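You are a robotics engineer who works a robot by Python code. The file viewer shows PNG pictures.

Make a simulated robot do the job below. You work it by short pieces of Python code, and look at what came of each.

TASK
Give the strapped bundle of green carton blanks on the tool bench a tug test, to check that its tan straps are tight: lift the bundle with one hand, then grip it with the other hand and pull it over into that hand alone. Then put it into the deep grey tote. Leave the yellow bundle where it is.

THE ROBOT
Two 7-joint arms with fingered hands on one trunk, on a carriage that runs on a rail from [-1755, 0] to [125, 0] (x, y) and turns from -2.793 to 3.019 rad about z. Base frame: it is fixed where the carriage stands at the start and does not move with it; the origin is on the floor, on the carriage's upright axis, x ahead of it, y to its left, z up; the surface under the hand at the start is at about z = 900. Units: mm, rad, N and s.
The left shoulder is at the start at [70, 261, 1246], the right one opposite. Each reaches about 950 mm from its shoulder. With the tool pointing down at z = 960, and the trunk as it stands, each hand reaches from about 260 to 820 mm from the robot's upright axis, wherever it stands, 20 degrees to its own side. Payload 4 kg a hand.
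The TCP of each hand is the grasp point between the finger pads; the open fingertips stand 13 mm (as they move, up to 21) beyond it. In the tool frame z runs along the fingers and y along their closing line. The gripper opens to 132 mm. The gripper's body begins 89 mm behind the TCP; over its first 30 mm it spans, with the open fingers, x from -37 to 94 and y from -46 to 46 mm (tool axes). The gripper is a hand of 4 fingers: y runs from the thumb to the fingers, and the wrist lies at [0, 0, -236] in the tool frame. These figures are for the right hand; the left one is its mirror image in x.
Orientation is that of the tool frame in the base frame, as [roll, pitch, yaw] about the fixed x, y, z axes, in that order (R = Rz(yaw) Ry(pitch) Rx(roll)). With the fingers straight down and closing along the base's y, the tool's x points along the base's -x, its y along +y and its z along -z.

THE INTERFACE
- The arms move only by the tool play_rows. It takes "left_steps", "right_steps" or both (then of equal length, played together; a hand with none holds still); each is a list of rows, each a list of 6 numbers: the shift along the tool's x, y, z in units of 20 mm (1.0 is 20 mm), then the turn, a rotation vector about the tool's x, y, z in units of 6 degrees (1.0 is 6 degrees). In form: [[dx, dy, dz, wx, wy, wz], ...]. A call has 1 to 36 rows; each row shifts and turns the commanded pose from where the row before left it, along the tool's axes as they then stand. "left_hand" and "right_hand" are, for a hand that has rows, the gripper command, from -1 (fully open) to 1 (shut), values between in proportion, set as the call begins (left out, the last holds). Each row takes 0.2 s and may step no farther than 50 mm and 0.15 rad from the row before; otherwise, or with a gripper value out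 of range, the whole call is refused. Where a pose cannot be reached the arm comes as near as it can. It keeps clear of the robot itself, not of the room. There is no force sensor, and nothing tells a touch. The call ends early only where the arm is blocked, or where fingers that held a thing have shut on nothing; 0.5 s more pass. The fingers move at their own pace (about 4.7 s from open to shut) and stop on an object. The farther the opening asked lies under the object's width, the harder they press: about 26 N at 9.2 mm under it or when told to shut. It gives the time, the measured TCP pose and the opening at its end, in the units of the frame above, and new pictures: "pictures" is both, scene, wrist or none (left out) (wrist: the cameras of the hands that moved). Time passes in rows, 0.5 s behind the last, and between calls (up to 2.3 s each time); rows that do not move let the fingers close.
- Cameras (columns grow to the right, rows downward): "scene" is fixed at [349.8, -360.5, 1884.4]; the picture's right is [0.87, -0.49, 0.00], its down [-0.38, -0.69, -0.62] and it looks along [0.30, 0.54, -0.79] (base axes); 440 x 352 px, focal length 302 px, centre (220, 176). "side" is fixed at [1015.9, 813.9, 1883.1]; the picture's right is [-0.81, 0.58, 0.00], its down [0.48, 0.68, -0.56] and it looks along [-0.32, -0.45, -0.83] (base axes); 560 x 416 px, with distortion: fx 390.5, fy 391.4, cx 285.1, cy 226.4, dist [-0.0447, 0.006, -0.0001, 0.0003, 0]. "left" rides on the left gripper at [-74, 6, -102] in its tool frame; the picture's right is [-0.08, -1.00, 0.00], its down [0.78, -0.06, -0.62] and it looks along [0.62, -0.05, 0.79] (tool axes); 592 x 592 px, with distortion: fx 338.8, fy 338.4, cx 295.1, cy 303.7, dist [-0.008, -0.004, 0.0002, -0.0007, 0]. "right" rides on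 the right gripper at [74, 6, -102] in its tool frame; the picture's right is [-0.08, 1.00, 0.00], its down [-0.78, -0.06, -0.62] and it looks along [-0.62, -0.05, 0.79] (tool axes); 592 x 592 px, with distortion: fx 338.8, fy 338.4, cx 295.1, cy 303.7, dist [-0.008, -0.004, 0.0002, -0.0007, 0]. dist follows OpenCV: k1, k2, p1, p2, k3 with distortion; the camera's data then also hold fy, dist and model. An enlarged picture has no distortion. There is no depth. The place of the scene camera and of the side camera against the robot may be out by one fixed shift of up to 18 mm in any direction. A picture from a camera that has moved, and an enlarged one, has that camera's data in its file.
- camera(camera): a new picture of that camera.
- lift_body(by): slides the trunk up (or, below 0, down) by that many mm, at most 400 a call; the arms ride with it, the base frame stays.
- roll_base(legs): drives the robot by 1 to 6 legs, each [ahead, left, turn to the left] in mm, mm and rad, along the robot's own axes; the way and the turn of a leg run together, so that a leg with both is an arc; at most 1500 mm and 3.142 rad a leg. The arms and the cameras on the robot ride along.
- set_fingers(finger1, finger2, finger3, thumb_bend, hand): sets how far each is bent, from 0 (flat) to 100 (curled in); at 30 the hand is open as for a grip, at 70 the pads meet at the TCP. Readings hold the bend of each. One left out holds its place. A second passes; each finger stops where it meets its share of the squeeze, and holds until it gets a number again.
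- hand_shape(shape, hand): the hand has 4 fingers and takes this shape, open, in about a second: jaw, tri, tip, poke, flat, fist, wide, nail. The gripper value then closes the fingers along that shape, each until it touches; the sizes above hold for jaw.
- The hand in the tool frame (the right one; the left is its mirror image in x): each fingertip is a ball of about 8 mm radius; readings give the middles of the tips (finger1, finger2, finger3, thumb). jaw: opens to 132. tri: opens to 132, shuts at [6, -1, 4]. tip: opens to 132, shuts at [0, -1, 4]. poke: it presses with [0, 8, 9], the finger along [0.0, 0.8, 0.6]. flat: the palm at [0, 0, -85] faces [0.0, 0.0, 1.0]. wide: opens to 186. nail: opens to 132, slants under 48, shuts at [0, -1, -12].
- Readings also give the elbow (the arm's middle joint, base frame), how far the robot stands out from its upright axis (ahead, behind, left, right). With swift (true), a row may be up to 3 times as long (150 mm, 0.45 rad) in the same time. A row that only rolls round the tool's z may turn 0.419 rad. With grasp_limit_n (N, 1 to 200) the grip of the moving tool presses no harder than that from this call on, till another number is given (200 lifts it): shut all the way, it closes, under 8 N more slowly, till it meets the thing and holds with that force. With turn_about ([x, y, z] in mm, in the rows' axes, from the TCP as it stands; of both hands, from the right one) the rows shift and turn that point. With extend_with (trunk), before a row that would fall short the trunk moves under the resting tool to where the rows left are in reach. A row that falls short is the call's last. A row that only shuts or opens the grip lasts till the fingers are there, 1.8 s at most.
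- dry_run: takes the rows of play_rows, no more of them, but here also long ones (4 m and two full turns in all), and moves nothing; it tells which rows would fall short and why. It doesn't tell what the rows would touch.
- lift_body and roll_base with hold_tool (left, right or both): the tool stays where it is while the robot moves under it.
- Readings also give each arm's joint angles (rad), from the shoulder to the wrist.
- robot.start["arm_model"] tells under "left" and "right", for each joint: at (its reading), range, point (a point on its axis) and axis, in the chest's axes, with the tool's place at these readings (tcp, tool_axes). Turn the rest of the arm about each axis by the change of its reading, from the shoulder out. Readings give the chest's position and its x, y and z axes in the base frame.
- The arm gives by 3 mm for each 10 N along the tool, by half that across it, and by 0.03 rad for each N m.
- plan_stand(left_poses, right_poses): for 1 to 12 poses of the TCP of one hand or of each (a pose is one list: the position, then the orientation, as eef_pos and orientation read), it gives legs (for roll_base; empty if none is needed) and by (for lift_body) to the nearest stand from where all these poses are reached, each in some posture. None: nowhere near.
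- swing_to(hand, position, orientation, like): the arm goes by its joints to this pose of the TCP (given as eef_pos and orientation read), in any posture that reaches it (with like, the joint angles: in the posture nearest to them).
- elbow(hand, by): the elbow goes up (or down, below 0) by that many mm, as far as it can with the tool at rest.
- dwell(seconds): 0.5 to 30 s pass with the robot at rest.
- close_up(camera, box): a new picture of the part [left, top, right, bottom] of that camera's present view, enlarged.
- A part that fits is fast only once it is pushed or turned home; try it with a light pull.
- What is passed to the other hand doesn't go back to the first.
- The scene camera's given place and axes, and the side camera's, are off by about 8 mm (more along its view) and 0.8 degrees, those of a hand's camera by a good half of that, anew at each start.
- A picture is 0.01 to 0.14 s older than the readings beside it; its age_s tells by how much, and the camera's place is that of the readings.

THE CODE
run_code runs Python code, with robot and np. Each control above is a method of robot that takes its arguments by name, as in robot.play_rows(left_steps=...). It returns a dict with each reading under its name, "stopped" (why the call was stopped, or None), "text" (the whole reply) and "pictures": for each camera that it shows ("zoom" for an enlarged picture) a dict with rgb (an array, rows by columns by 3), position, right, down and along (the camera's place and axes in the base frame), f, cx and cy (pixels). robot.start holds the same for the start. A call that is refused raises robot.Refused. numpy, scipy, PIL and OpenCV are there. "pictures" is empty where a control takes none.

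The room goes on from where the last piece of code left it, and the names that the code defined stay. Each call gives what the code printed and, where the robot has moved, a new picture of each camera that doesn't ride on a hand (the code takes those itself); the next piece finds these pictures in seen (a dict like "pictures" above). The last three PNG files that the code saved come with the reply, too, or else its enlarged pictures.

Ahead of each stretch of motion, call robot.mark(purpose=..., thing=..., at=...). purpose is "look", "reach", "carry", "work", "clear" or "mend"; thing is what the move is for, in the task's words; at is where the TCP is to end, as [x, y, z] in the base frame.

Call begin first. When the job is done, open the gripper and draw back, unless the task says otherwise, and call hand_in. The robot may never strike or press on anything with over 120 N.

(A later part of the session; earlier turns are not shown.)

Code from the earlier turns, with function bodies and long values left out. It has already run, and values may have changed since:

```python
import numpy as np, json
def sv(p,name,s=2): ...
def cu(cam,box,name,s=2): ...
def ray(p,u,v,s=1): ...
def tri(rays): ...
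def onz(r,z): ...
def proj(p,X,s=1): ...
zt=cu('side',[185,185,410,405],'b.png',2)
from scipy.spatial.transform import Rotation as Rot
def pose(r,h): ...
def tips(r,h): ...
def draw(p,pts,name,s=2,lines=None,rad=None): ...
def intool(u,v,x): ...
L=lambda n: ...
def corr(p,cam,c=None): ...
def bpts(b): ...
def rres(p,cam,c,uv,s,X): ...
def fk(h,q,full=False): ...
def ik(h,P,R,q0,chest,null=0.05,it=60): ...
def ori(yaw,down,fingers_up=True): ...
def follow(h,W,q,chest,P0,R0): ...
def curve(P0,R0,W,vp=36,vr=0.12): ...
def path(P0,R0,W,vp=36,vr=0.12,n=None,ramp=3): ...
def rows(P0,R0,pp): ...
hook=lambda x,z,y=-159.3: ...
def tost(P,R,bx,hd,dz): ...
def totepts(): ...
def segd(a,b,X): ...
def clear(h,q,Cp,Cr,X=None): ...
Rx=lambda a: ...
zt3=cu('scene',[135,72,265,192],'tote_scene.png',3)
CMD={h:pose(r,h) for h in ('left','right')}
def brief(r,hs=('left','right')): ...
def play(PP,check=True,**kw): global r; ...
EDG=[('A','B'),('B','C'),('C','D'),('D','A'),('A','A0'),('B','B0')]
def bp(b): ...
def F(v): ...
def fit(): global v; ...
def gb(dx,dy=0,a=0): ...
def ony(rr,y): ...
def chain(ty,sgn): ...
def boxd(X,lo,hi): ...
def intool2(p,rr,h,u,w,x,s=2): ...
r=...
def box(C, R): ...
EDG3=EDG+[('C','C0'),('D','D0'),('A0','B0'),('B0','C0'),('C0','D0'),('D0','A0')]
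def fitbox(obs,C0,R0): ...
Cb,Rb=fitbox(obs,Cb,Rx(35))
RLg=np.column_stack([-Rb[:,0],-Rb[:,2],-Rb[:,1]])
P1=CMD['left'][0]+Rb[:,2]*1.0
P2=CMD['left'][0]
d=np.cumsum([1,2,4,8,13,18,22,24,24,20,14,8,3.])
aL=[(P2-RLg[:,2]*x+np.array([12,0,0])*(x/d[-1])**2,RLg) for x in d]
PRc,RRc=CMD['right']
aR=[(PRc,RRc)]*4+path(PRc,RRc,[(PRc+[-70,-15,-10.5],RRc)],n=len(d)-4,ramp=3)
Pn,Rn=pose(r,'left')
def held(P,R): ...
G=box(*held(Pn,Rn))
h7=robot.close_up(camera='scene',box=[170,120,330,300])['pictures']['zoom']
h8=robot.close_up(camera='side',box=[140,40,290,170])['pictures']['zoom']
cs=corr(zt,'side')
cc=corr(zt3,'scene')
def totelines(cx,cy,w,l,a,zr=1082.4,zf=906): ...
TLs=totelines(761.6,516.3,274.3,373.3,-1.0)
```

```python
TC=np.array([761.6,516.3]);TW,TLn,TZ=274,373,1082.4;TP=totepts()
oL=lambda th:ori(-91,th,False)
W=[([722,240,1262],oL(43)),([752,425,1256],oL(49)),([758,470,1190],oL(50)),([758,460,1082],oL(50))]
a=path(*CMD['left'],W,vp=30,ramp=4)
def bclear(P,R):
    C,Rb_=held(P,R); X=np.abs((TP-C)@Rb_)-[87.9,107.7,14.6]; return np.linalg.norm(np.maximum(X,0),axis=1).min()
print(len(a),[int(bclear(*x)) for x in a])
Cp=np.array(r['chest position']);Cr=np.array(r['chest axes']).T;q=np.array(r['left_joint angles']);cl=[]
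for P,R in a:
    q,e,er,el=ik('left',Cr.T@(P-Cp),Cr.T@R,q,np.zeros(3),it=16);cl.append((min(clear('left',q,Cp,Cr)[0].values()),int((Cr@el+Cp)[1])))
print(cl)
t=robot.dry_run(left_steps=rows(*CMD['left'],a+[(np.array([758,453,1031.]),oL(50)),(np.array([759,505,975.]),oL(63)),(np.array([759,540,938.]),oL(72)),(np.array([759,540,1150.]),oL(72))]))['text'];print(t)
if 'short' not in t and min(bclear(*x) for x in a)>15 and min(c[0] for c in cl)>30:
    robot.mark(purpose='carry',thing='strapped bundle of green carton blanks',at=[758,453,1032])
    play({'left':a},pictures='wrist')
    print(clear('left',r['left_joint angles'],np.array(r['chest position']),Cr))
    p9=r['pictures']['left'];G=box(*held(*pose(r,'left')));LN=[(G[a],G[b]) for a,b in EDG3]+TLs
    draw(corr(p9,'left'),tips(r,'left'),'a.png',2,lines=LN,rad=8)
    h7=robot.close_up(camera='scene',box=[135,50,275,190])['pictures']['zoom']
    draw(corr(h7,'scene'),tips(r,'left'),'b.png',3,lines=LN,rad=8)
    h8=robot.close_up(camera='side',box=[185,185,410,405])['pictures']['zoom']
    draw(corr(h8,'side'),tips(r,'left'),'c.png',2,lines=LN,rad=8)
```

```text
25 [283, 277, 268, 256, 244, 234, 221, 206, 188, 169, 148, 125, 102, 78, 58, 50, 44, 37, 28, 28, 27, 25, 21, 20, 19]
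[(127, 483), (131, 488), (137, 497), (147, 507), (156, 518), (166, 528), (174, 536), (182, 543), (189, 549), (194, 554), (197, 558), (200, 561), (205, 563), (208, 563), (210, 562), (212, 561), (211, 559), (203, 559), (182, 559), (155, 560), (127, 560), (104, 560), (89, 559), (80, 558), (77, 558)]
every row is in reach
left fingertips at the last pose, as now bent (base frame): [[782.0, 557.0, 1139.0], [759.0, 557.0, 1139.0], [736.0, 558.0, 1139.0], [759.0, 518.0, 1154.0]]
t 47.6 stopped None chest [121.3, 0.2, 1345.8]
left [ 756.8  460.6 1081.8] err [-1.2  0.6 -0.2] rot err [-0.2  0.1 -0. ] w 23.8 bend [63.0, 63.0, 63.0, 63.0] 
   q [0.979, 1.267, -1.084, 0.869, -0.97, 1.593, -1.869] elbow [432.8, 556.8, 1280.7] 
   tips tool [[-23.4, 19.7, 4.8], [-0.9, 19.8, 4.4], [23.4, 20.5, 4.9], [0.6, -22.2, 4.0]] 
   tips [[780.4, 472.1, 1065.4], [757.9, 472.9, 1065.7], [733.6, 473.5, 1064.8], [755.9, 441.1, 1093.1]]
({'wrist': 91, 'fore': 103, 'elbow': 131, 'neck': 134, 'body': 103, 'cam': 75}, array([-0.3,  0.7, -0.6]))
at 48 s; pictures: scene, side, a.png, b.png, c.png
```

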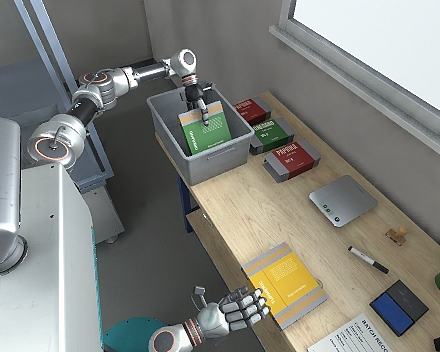

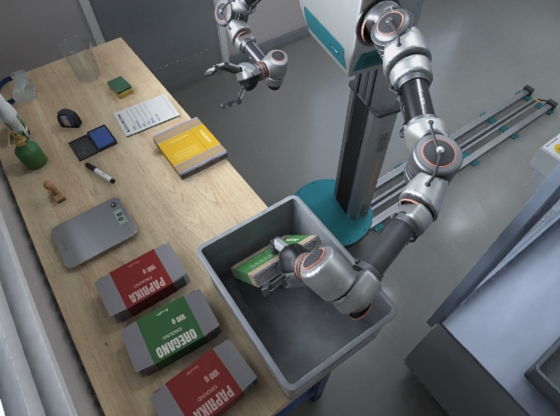

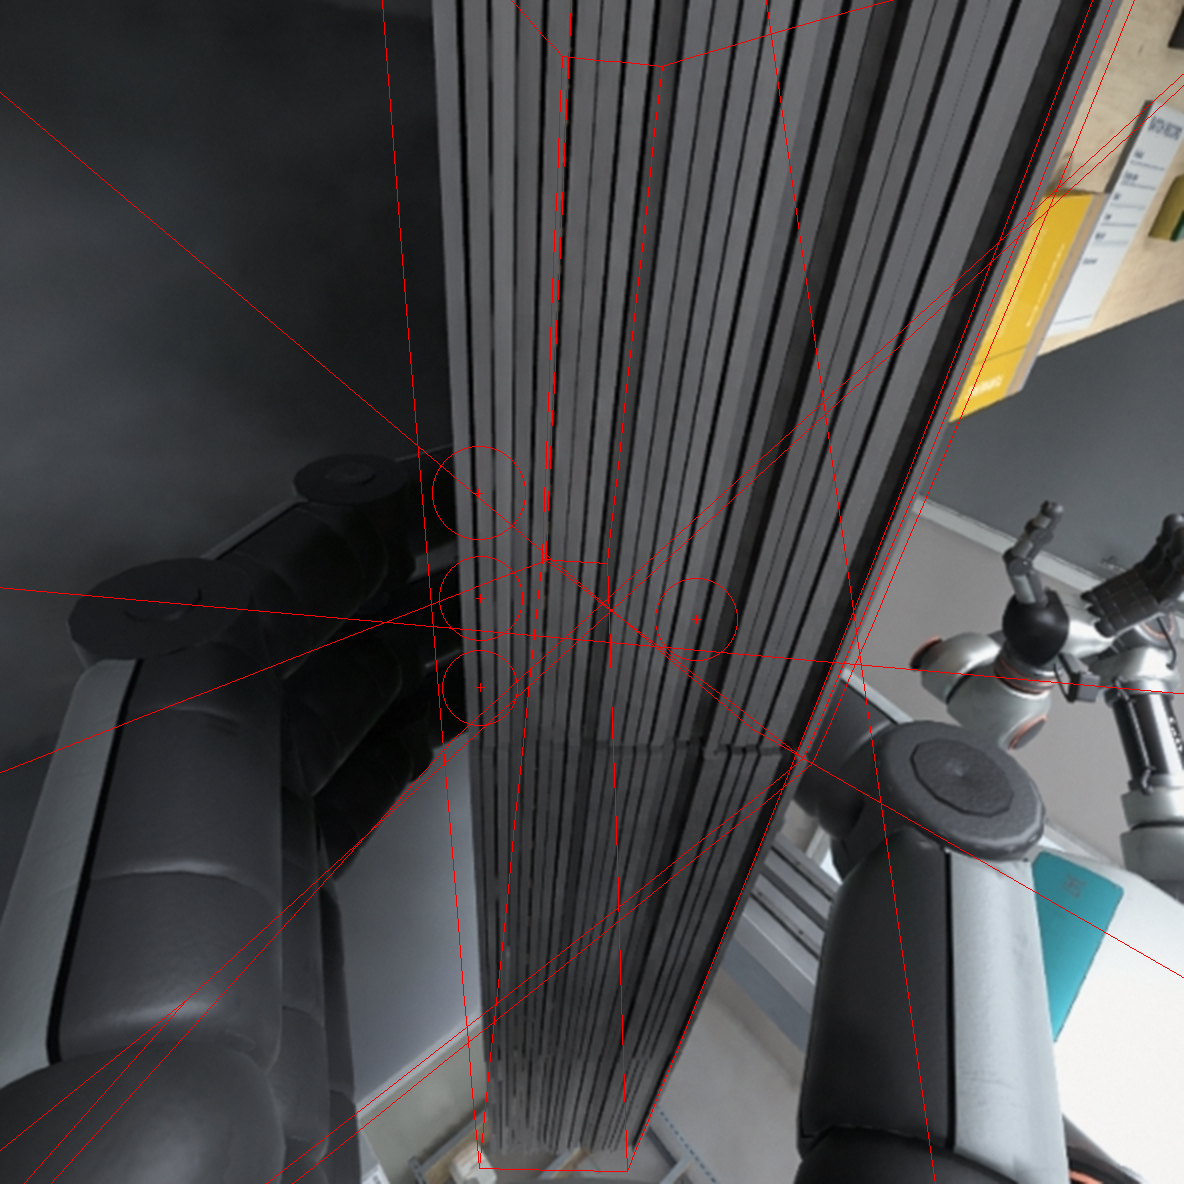

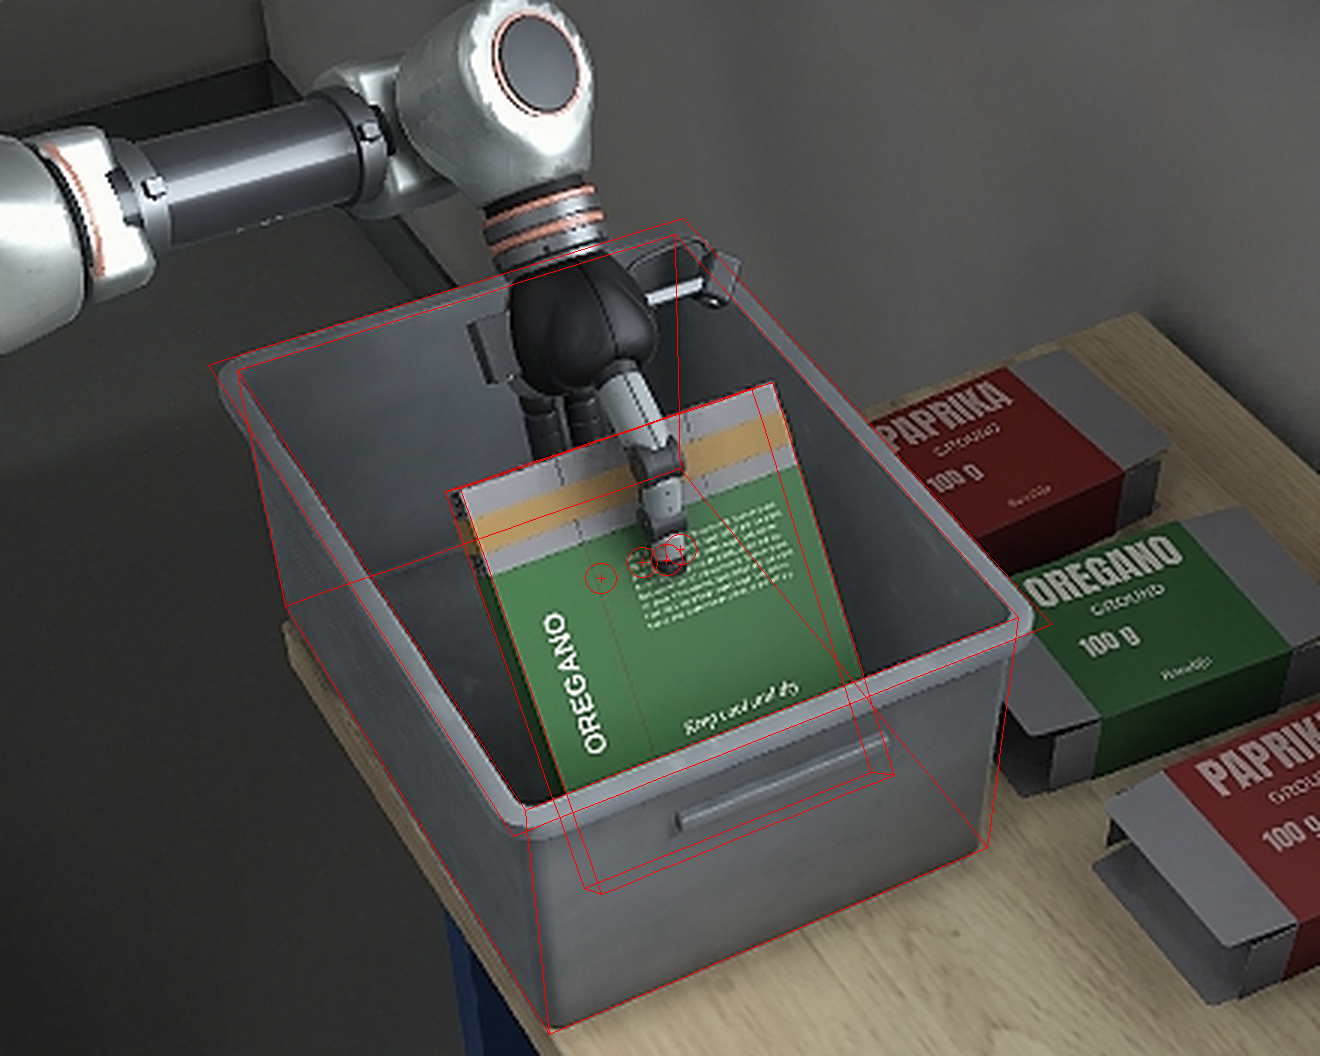

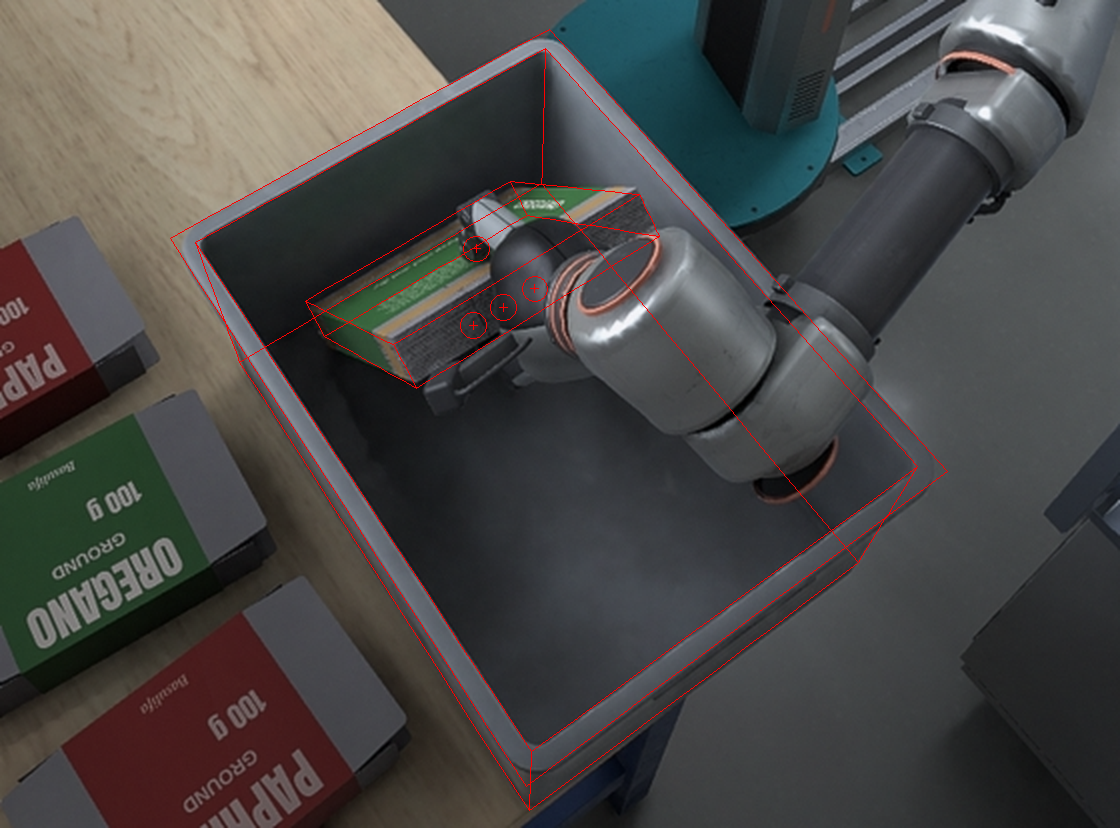

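```python
def wristgeo(q,Cp,Cr):
    p,R,pts,ax=fk('left',q,True);pts=pts@Cr.T+Cp;ax=ax@Cr.T
    f=pts[4]+ax[4]*((pts[5]-pts[4])@ax[4]);o=(f-pts[5]);o/=np.linalg.norm(o);return pts[5],o,f,pts[4],Cr@p+Cp
Cp=np.array(r['chest position']);Cr=np.array(r['chest axes']).T
w,o,f,e5,pm=wristgeo(r['left_joint angles'],Cp,Cr);print('model tcp err',pm-pose(r,'left')[0])
def circ(c,n,rad):
    a=np.cross(n,[0,0,1]);a/=np.linalg.norm(a);b=np.cross(n,a);P=[c+rad*(a*np.cos(t)+b*np.sin(t)) for t in np.linspace(0,2*np.pi,25)];return list(zip(P,P[1:]))
LW=circ(w-o*48,o,27)+circ(w+o*36,o,43)+circ(w+o*92,o,42)+circ(w+o*112,o,27)
hw=robot.close_up(camera='side',box=[280,230,400,330])['pictures']['zoom']
draw(corr(hw,'side'),[w+o*k for k in (-48,0,65,100,120)],'a.png',2,lines=LW)
obs=[('scene',h7,3,dict(A=(461,492),B=(774,382),Ag=(493,575),Bg=(799,464))),('side',h8,2,dict(A=(634,187),B=(393,340),B0=(415,386),C=(307,303),D=(511,184)))]
Cb,Rb=fitbox(obs,*held(*pose(r,'left')));print(held(*pose(r,'left'))[0]);G=box(Cb,Rb);print(G['C0'],G['D0'],G['C'],G['D'])
```

```text
model tcp err [ 2.3  0.1 -0.8]
box [ 755.1  429.6 1047.9] [51.3  0.2 -0.5] rms 1.0310354752274327
[ 755.2  430.5 1047.7]
[842.2 372.9 954.4] [666.4 374.4 955. ] [842.1 350.2 972.7] [666.3 351.6 973.2]
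at 48 s; pictures: a.png
```

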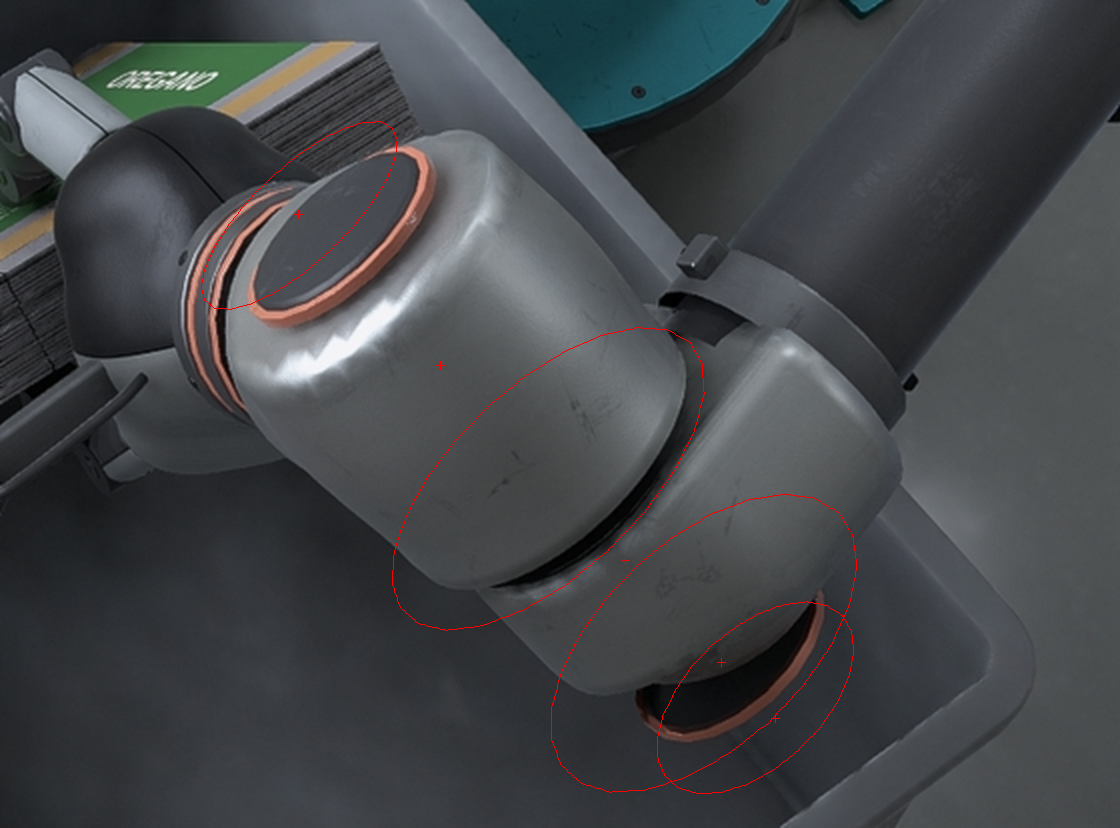

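```python
a=path(*CMD['left'],[([759,450,1031.5],oL(50))],vp=12,ramp=3)
play({'left':a},pictures='wrist')
def look(G,extra=()):
    global h7,h8,p9
    print(clear('left',r['left_joint angles'],np.array(r['chest position']),Cr))
    LN=[(G[a],G[b]) for a,b in EDG3]
    p9=robot.camera(camera='left')['pictures']['left']
    draw(corr(p9,'left'),tips(r,'left'),'a.png',2,lines=LN,rad=8)
    h7=robot.close_up(camera='scene',box=[135,60,265,190])['pictures']['zoom']
    draw(corr(h7,'scene'),tips(r,'left'),'b.png',3,lines=LN+TLs[:4],rad=8)
    h8=robot.close_up(camera='side',box=[190,190,400,370])['pictures']['zoom']
    draw(corr(h8,'side'),tips(r,'left'),'c.png',2,lines=LN+TLs[:4],rad=8)
look(box(*held(*pose(r,'left'))))
```

```text
t 49.5 stopped None chest [119.2, 0.9, 1347.1]
left [ 759.1  451.1 1031.6] err [0.1 1.1 0.1] rot err [-0.3  0.1 -0. ] w 24.0 bend [63.0, 63.0, 63.0, 63.0] 
   q [0.89, 1.227, -1.089, 0.846, -0.942, 1.517, -1.923] elbow [434.4, 550.8, 1264.7] 
   tips tool [[-23.4, 19.7, 4.8], [-0.9, 19.8, 4.4], [23.4, 20.5, 4.9], [0.6, -22.2, 4.0]] 
   tips [[782.7, 462.6, 1015.2], [760.2, 463.3, 1015.4], [735.9, 464.0, 1014.6], [758.2, 431.6, 1042.9]]
({'wrist': 50, 'fore': 62, 'elbow': 107, 'neck': 107, 'body': 84, 'cam': 44}, array([-0.3,  0.7, -0.6]))
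at 50 s; pictures: scene, side, a.png, b.png, c.png
```

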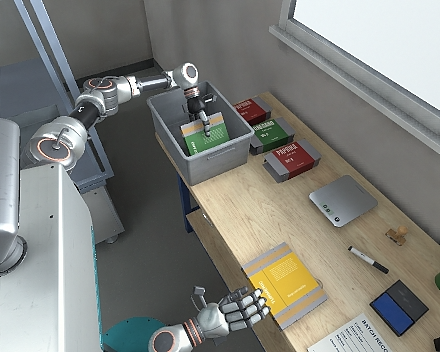

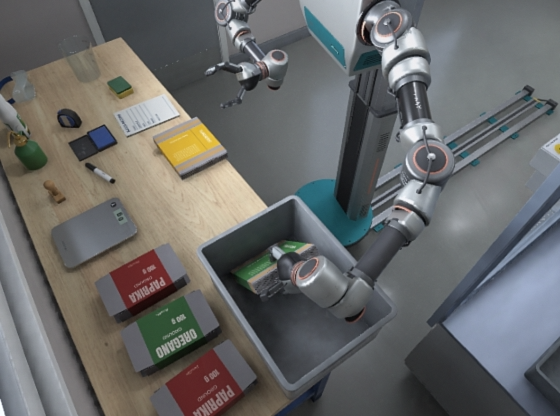

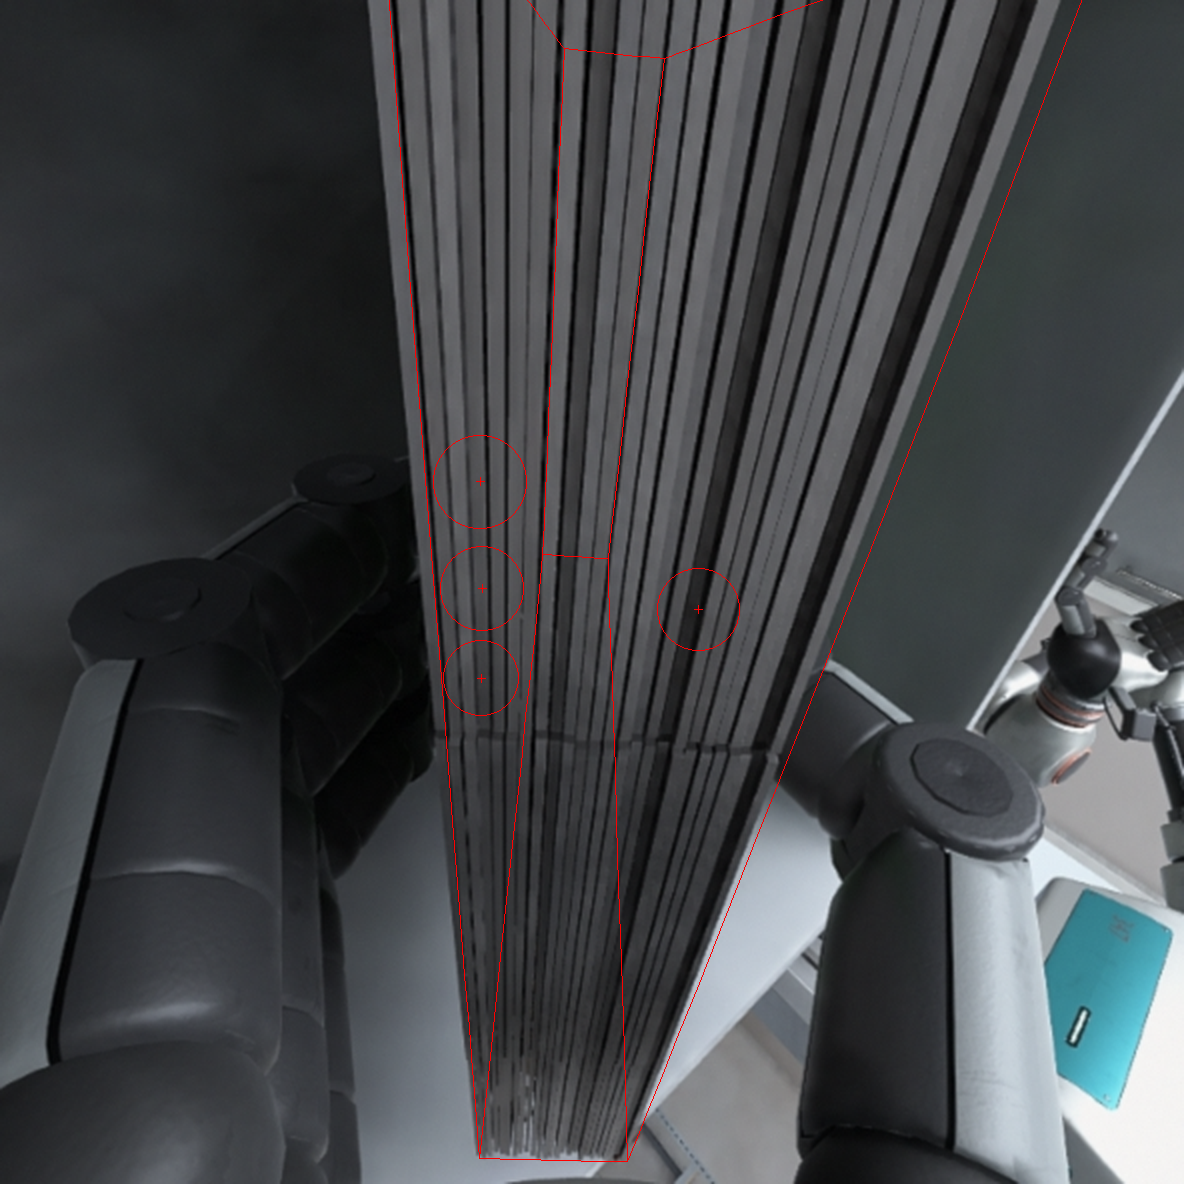

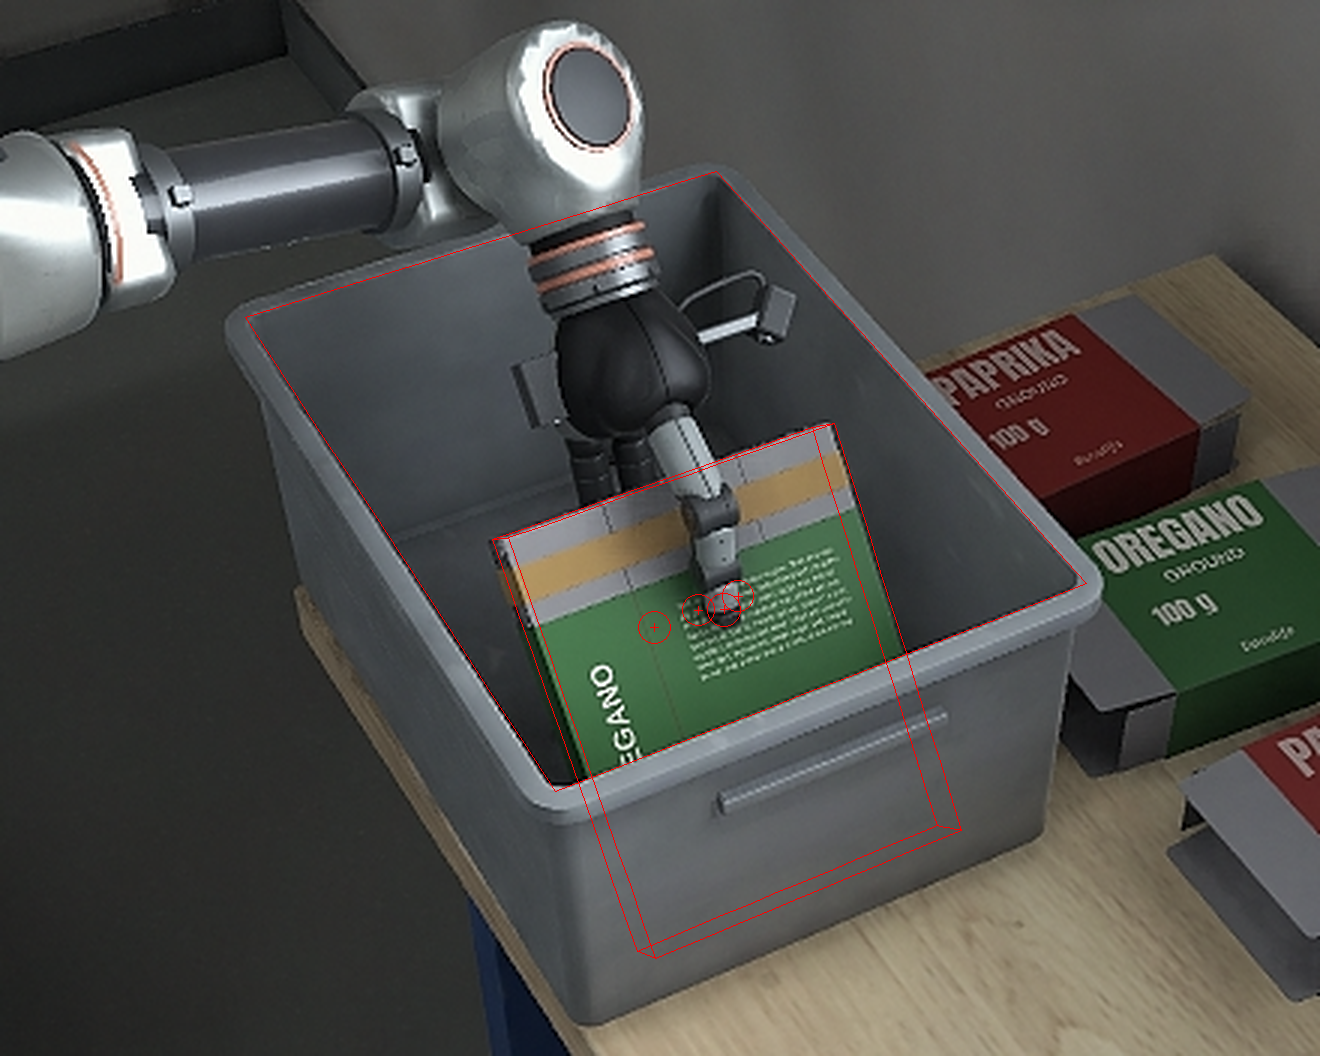

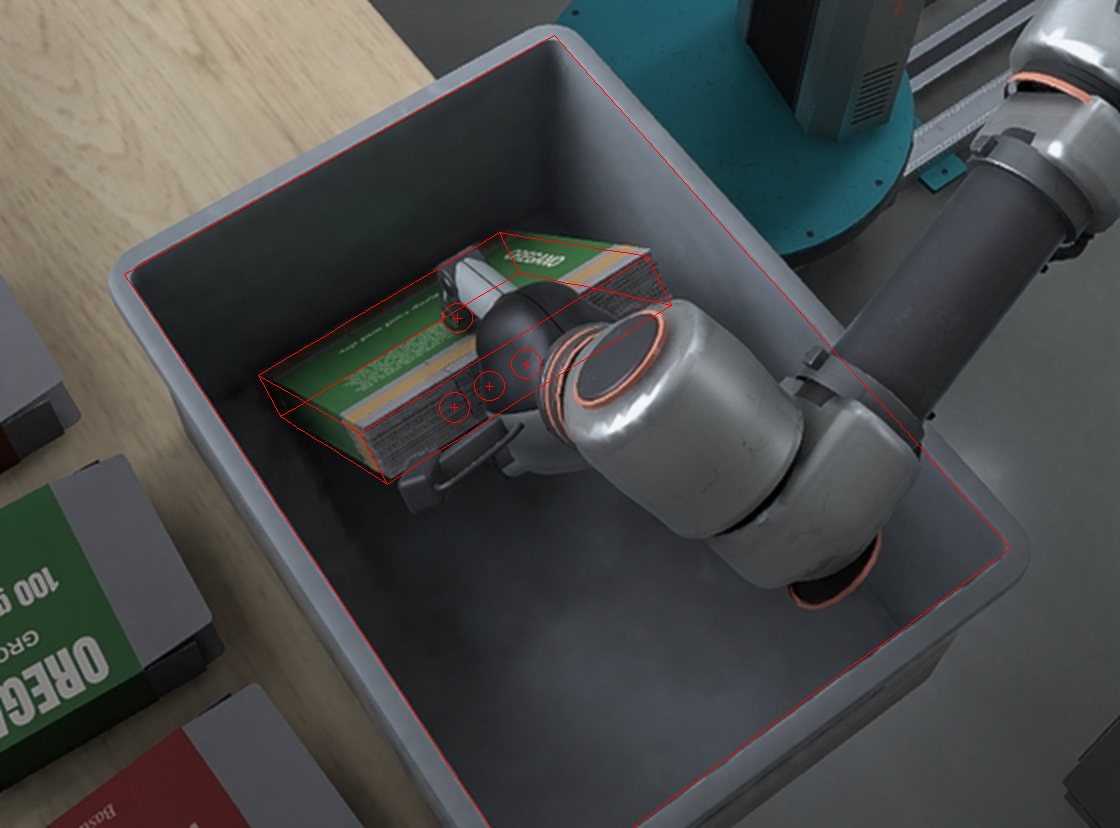

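```python
robot.mark(purpose='carry',thing='strapped bundle of green carton blanks',at=[760,540,940])
r=robot.set_fingers(finger1=48,finger2=48,finger3=48,thumb_bend=30,hand='left');brief(r,['left'])
def lean(beta,fy=361,fz=907,x=757.5):
    R=Rot.from_euler('z',-0.7,degrees=True).as_matrix()@Rx(beta); return np.array([x-1,fy,fz])+R@np.array([0,107.7,14.6]),R
look(box(*lean(42)))
```

```text
t 50.7 stopped None chest [119.4, 1.2, 1347.0]
left [ 759.   451.4 1031.3] err [ 0.   1.4 -0.2] rot err [-0.4  0.   0. ] w 89.8 bend [46.0, 46.0, 46.0, 54.0] 
   q [0.89, 1.227, -1.089, 0.845, -0.941, 1.517, -1.925] elbow [434.4, 550.8, 1264.7] 
   tips tool [[-22.9, 48.2, 4.2], [0.3, 48.6, 4.1], [23.2, 47.3, 4.2], [-0.5, -53.7, 7.1]] 
   tips [[782.5, 485.0, 996.8], [759.3, 485.7, 996.7], [736.4, 485.1, 997.4], [758.7, 405.9, 1060.7]]
({'wrist': 49, 'fore': 61, 'elbow': 107, 'neck': 107, 'body': 84, 'cam': 44}, array([-0.3,  0.7, -0.6]))
at 51 s; pictures: scene, side, a.png, b.png, c.png
```

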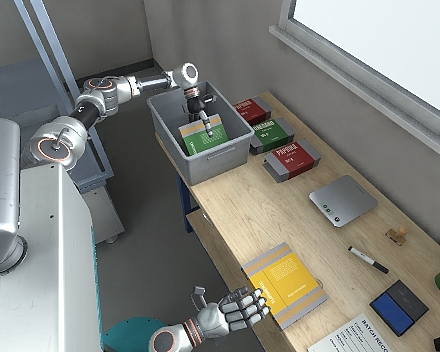

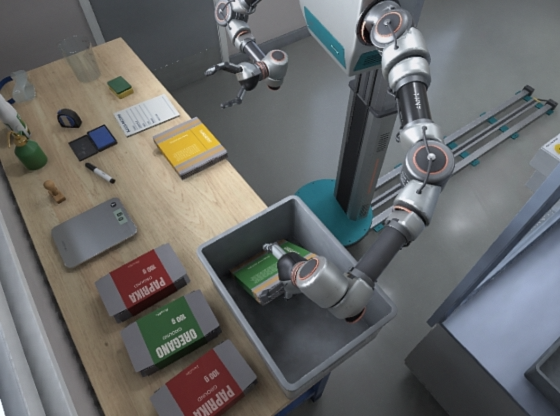

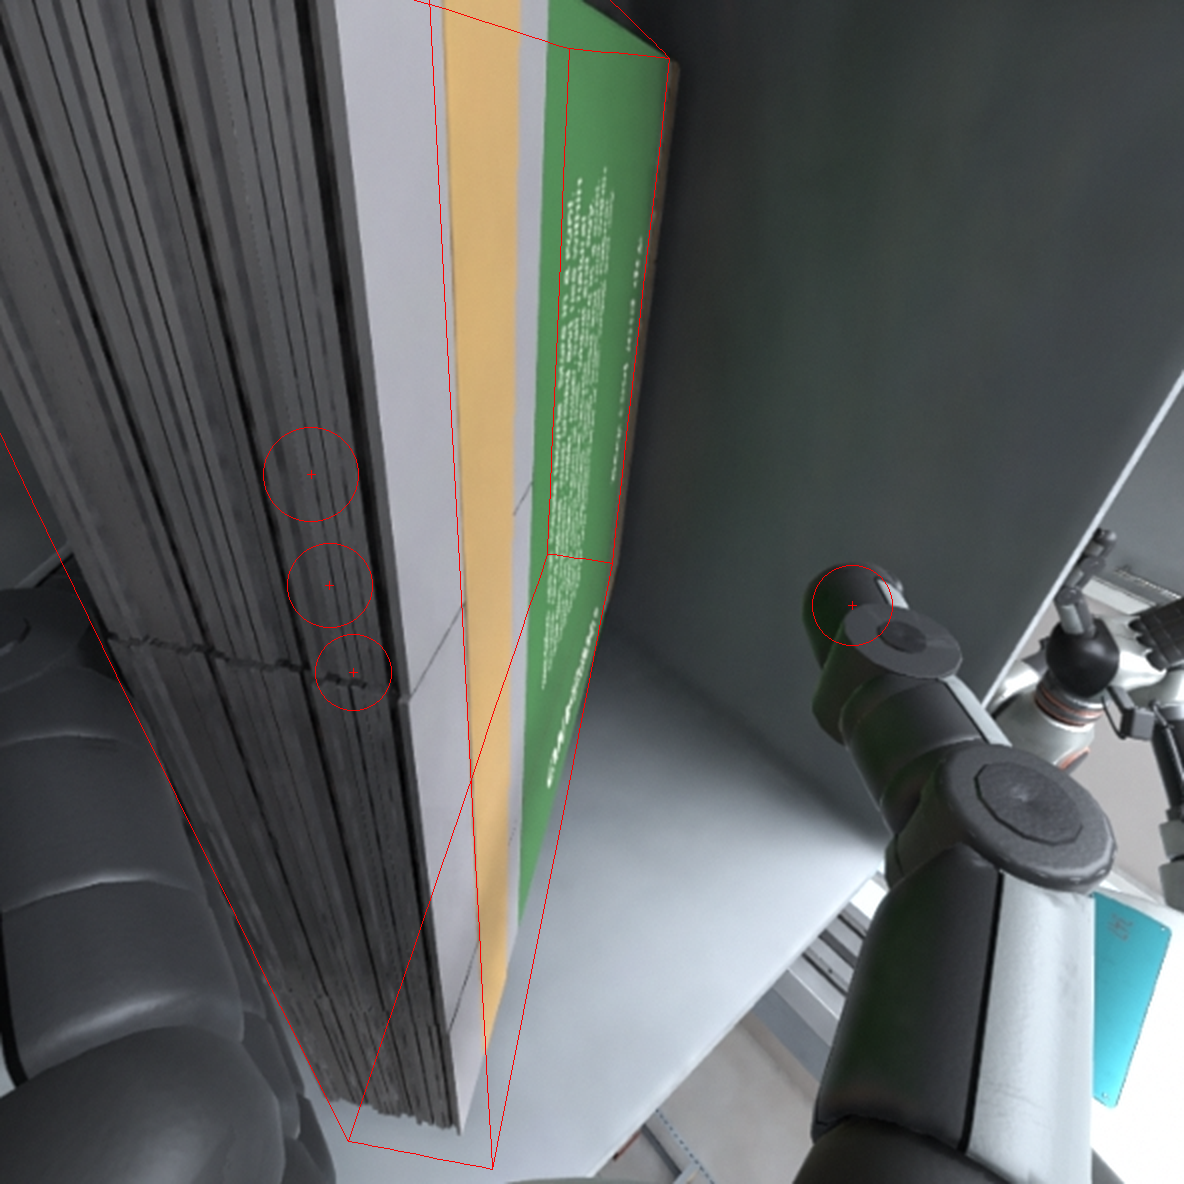

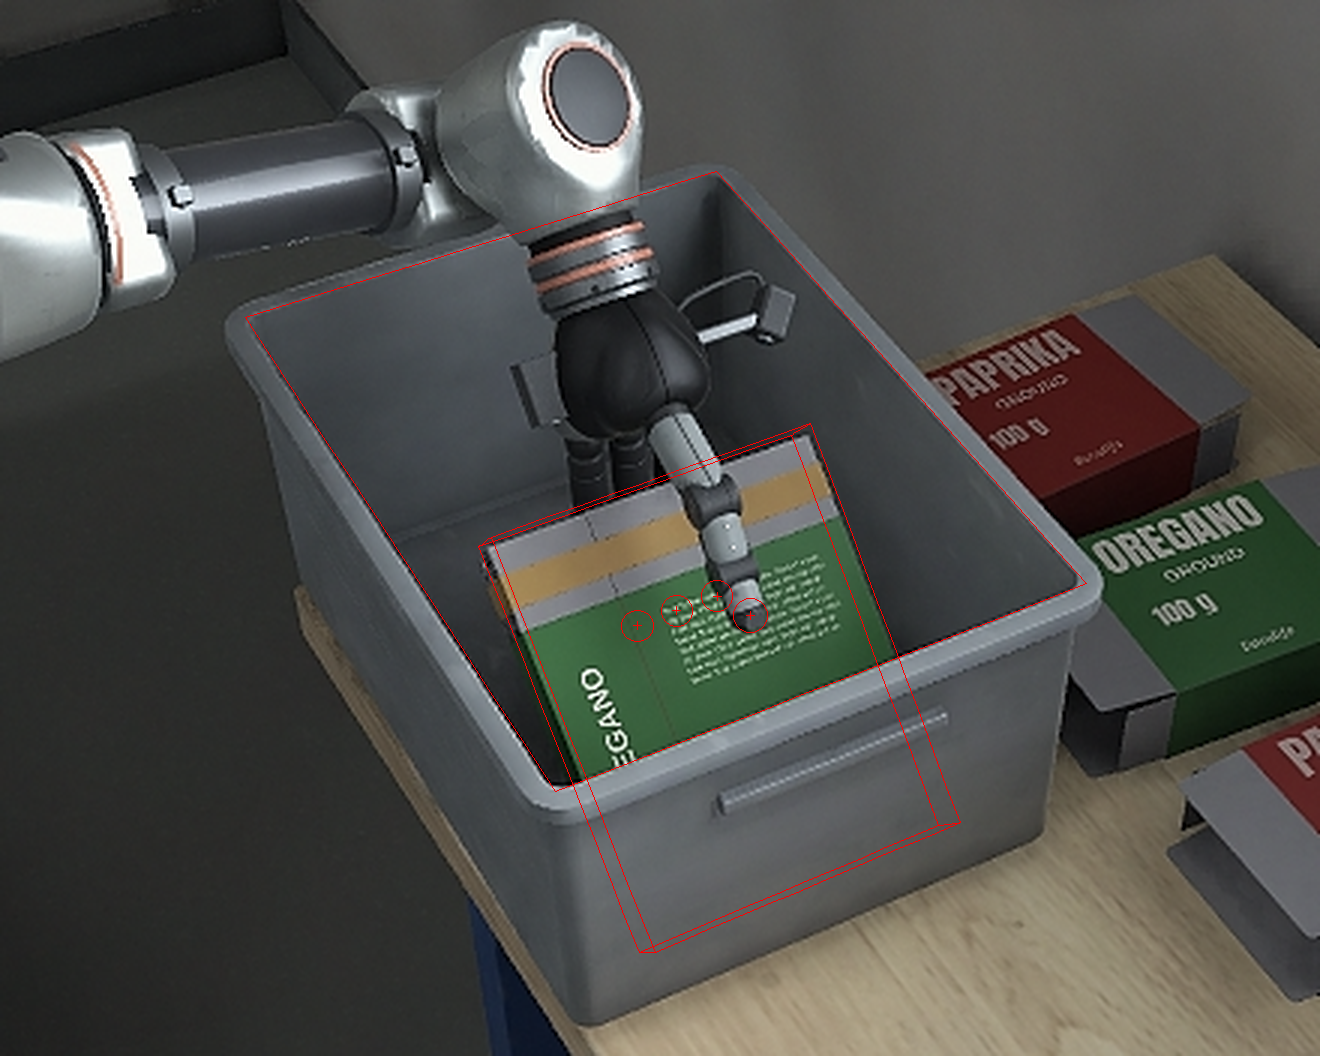

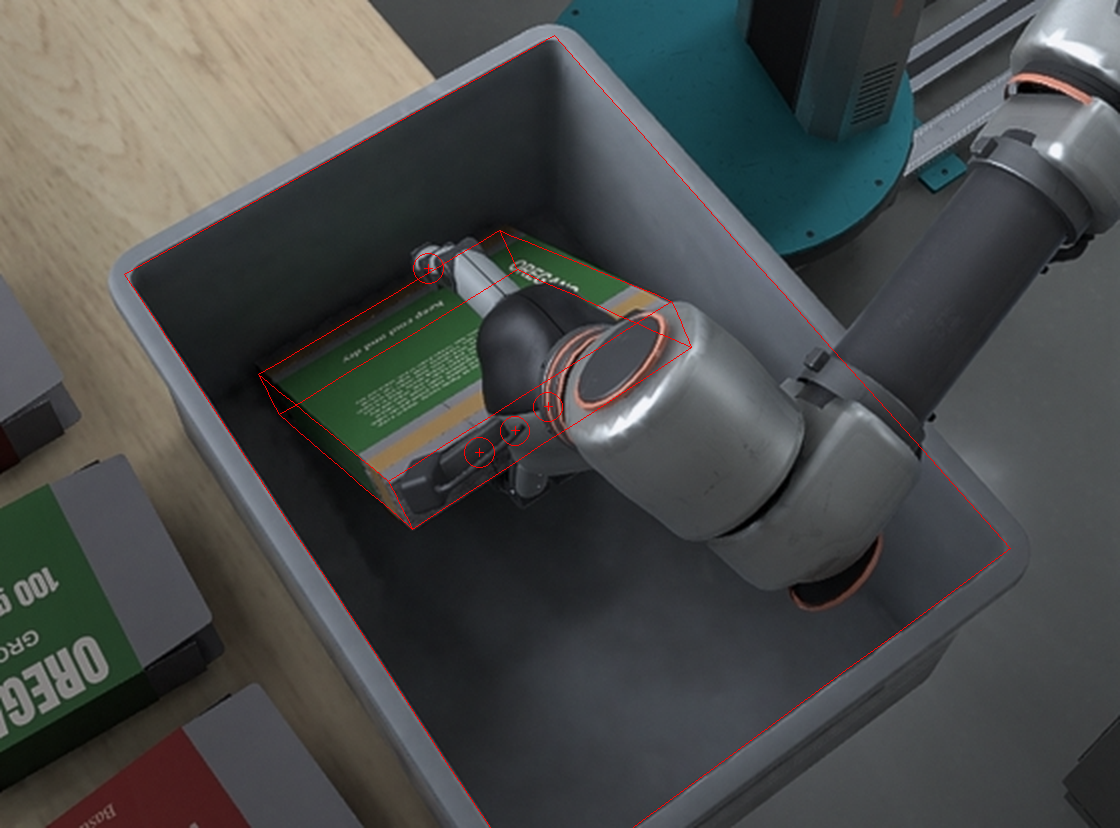

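```python
obs=[('left',p9,2,dict(A=(461,1135),A0=(327,1100),Ag=(519,928),Cg=(665,57))),('scene',h7,3,dict(A=(490,549),B=(808,435),Ag=(524,633),Bg=(841,517)))]
Cb,Rb=fitbox(obs,*lean(42));G=box(Cb,Rb);print(G['C0'],G['D0'],G['C'],G['D'])
Pn,Rn=pose(r,'left');print('edge in tool',Rn.T@((G['A0']+G['B0'])/2-Pn))
rr=robot.camera(camera='left');print(rr['text'])
p10=rr['pictures']['left'];q_=corr(p10,'left');q_['rgb']=(255*(p10['rgb']/255.)**0.5).astype(np.uint8)
TF=bpts([761.6,516.3,907,268,367,0,-1])
draw(q_,tips(r,'left'),'a.png',2,lines=[(G[a],G[b]) for a,b in EDG3]+[(TF['C'],TF['D']),(TF['D'],TF['A'])]+TLs[2:4],rad=8)
```

```text
box [756.6 428.9 984.5] [39.6 -0.2 -1. ] rms 0.38970148036421604
[843.4 353.8 904.8] [667.7 356.7 904.3] [843.1 335.1 927.3] [667.3 338.1 926.8]
edge in tool [  2.2  46.1 -53.3]
taken
at 51 s; pictures: a.png
```

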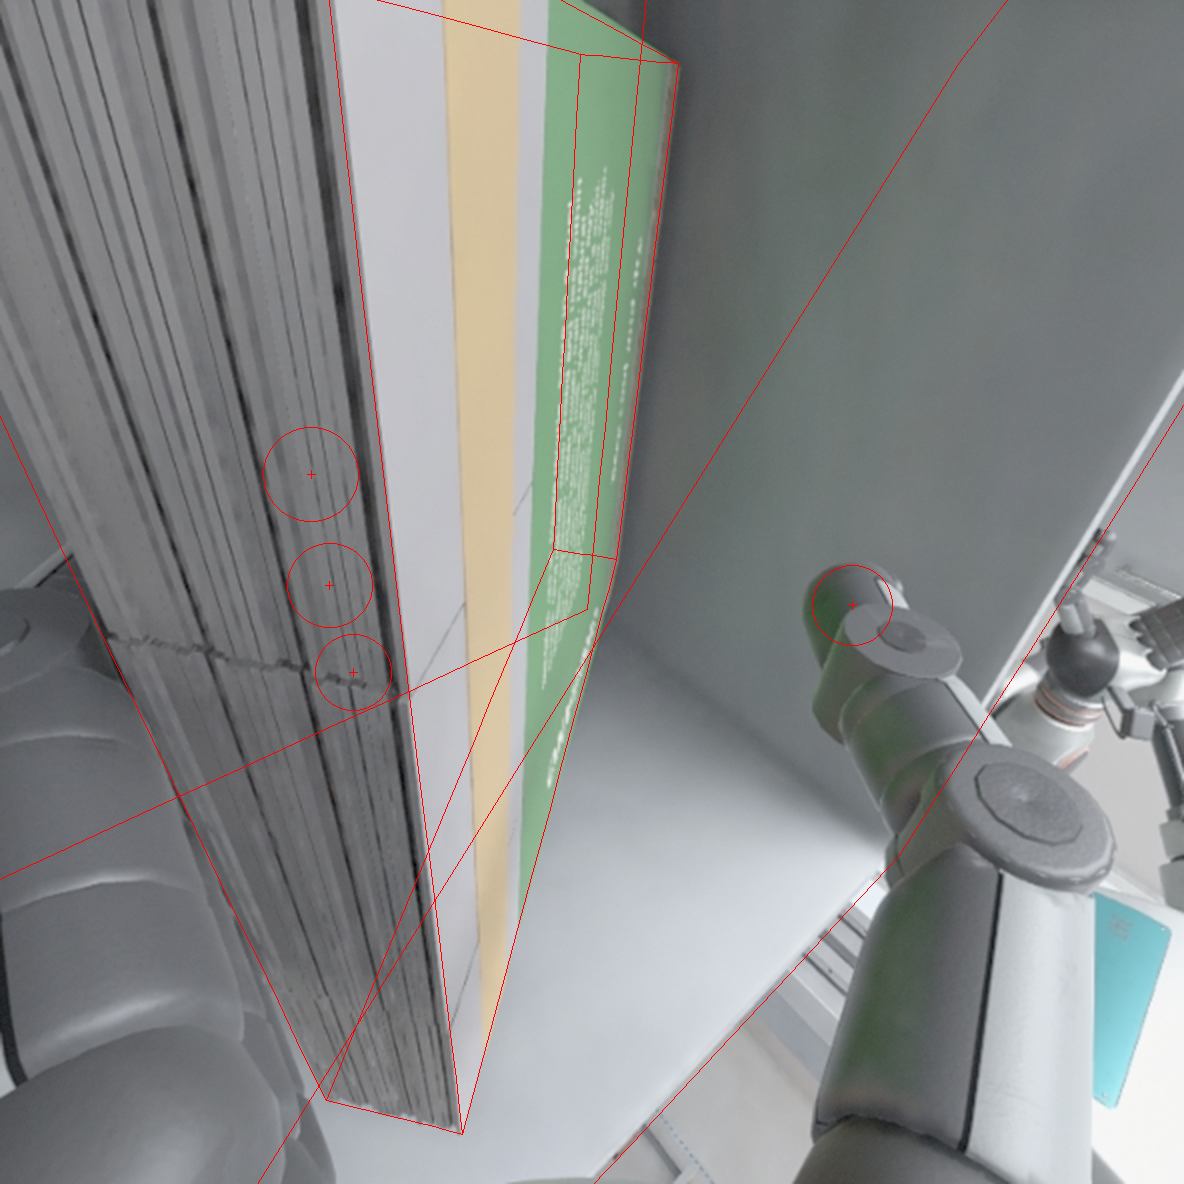

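```python
FOOT=np.array([755.6,355.2,904.6]);ud=np.array([np.sin(np.radians(1)),np.cos(np.radians(1)),0])
def ramp(beta,th,Ey,Ez):
    b=np.radians(beta);E=FOOT+215.4*(ud*np.cos(b)+np.array([0,0,np.sin(b)]));R=oL(th)
    return E-R@np.array([2.2,Ey,Ez]),R
print(ramp(39.6,49.6,46.1,-53.3)[0],CMD['left'][0])
CMD['left']=(CMD['left'][0]+[0,1.2,-0.1],oL(49.7))
K=[(35,52.5,46,-51),(30,56,46,-48),(26,58.5,46,-44),(22,61,46,-40),(17,63.5,45.8,-33),(12,66,45.5,-25),(8,68,44,-11),(4.8,70,40.3,2)]
W=[ramp(*k) for k in K]
Cp=np.array(r['chest position']);q=np.array(r['left_joint angles'])
for k,(P,R) in zip(K,W):
    q,e,er,el=ik('left',Cr.T@(P-Cp),Cr.T@R,q,np.zeros(3),it=16,null=0);print(k,P,'tip',P+R@[0,48,4.2],clear('left',q,Cp,Cr)[0],round(q[3],2))
a=path(*CMD['left'],W[:4],vp=9,ramp=2)
play({'left':a})
look(box(*lean(22,355.2,904.6,756.6)))
```

```text
[ 759.5  451.5 1031.2] [ 759.   450.  1031.5]
(35, 52.5, 46, -51) [ 759.7  464.  1015.7] tip [760.3 499.6 983.1] {'wrist': 42, 'fore': 54, 'elbow': 102, 'neck': 105, 'body': 84, 'cam': 37} 0.8
(30, 56, 46, -48) [759.9 476.7 998.2] tip [760.6 514.1 967.9] {'wrist': 35, 'fore': 47, 'elbow': 99, 'neck': 102, 'body': 84, 'cam': 35} 0.78
(26, 58.5, 46, -44) [760.1 486.5 985.5] tip [760.8 525.3 956.9] {'wrist': 30, 'fore': 42, 'elbow': 97, 'neck': 95, 'body': 84, 'cam': 36} 0.76
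(22, 61, 46, -40) [760.2 495.2 972.6] tip [760.9 535.2 945.7] {'wrist': 25, 'fore': 37, 'elbow': 94, 'neck': 90, 'body': 84, 'cam': 35} 0.74
(17, 63.5, 45.8, -33) [760.4 505.4 958.5] tip [761.1 546.5 933.3] {'wrist': 19, 'fore': 30, 'elbow': 90, 'neck': 83, 'body': 84, 'cam': 35} 0.71
(12, 66, 45.5, -25) [760.6 514.1 945.1] tip [761.3 556.2 921.7] {'wrist': 13, 'fore': 25, 'elbow': 86, 'neck': 78, 'body': 84, 'cam': 35} 0.69
(8, 68, 44, -11) [760.7 523.5 940.9] tip [761.5 566.4 919. ] {'wrist': 13, 'fore': 24, 'elbow': 86, 'neck': 75, 'body': 80, 'cam': 35} 0.68
(4.8, 70, 40.3, 2) [760.9 532.6 938.3] tip [761.7 576.3 917.9] {'wrist': 14, 'fore': 25, 'elbow': 88, 'neck': 72, 'body': 75, 'cam': 35} 0.67
t 53.4 stopped None chest [119.6, 1.1, 1347.0]
left [759.4 494.6 973.5] err [-0.8 -0.6  0.9] rot err [ 0.1  0.1 -0. ] w 90.9 bend [45.0, 45.0, 45.0, 46.0] 
   q [0.897, 1.189, -1.143, 0.747, -1.098, 1.442, -1.986] elbow [441.1, 538.6, 1254.6] 
   tips tool [[-23.3, 49.0, 3.5], [-0.1, 49.0, 2.5], [22.4, 48.5, 3.0], [-0.1, -55.0, 8.2]] 
   tips [[783.4, 535.4, 946.7], [760.2, 536.3, 947.6], [737.7, 536.0, 947.5], [758.6, 442.5, 992.9]]
({'wrist': 26, 'fore': 38, 'elbow': 94, 'neck': 90, 'body': 83, 'cam': 36}, array([-0.4,  0.8, -0.4]))
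at 53 s; pictures: scene, side, a.png, b.png, c.png
```

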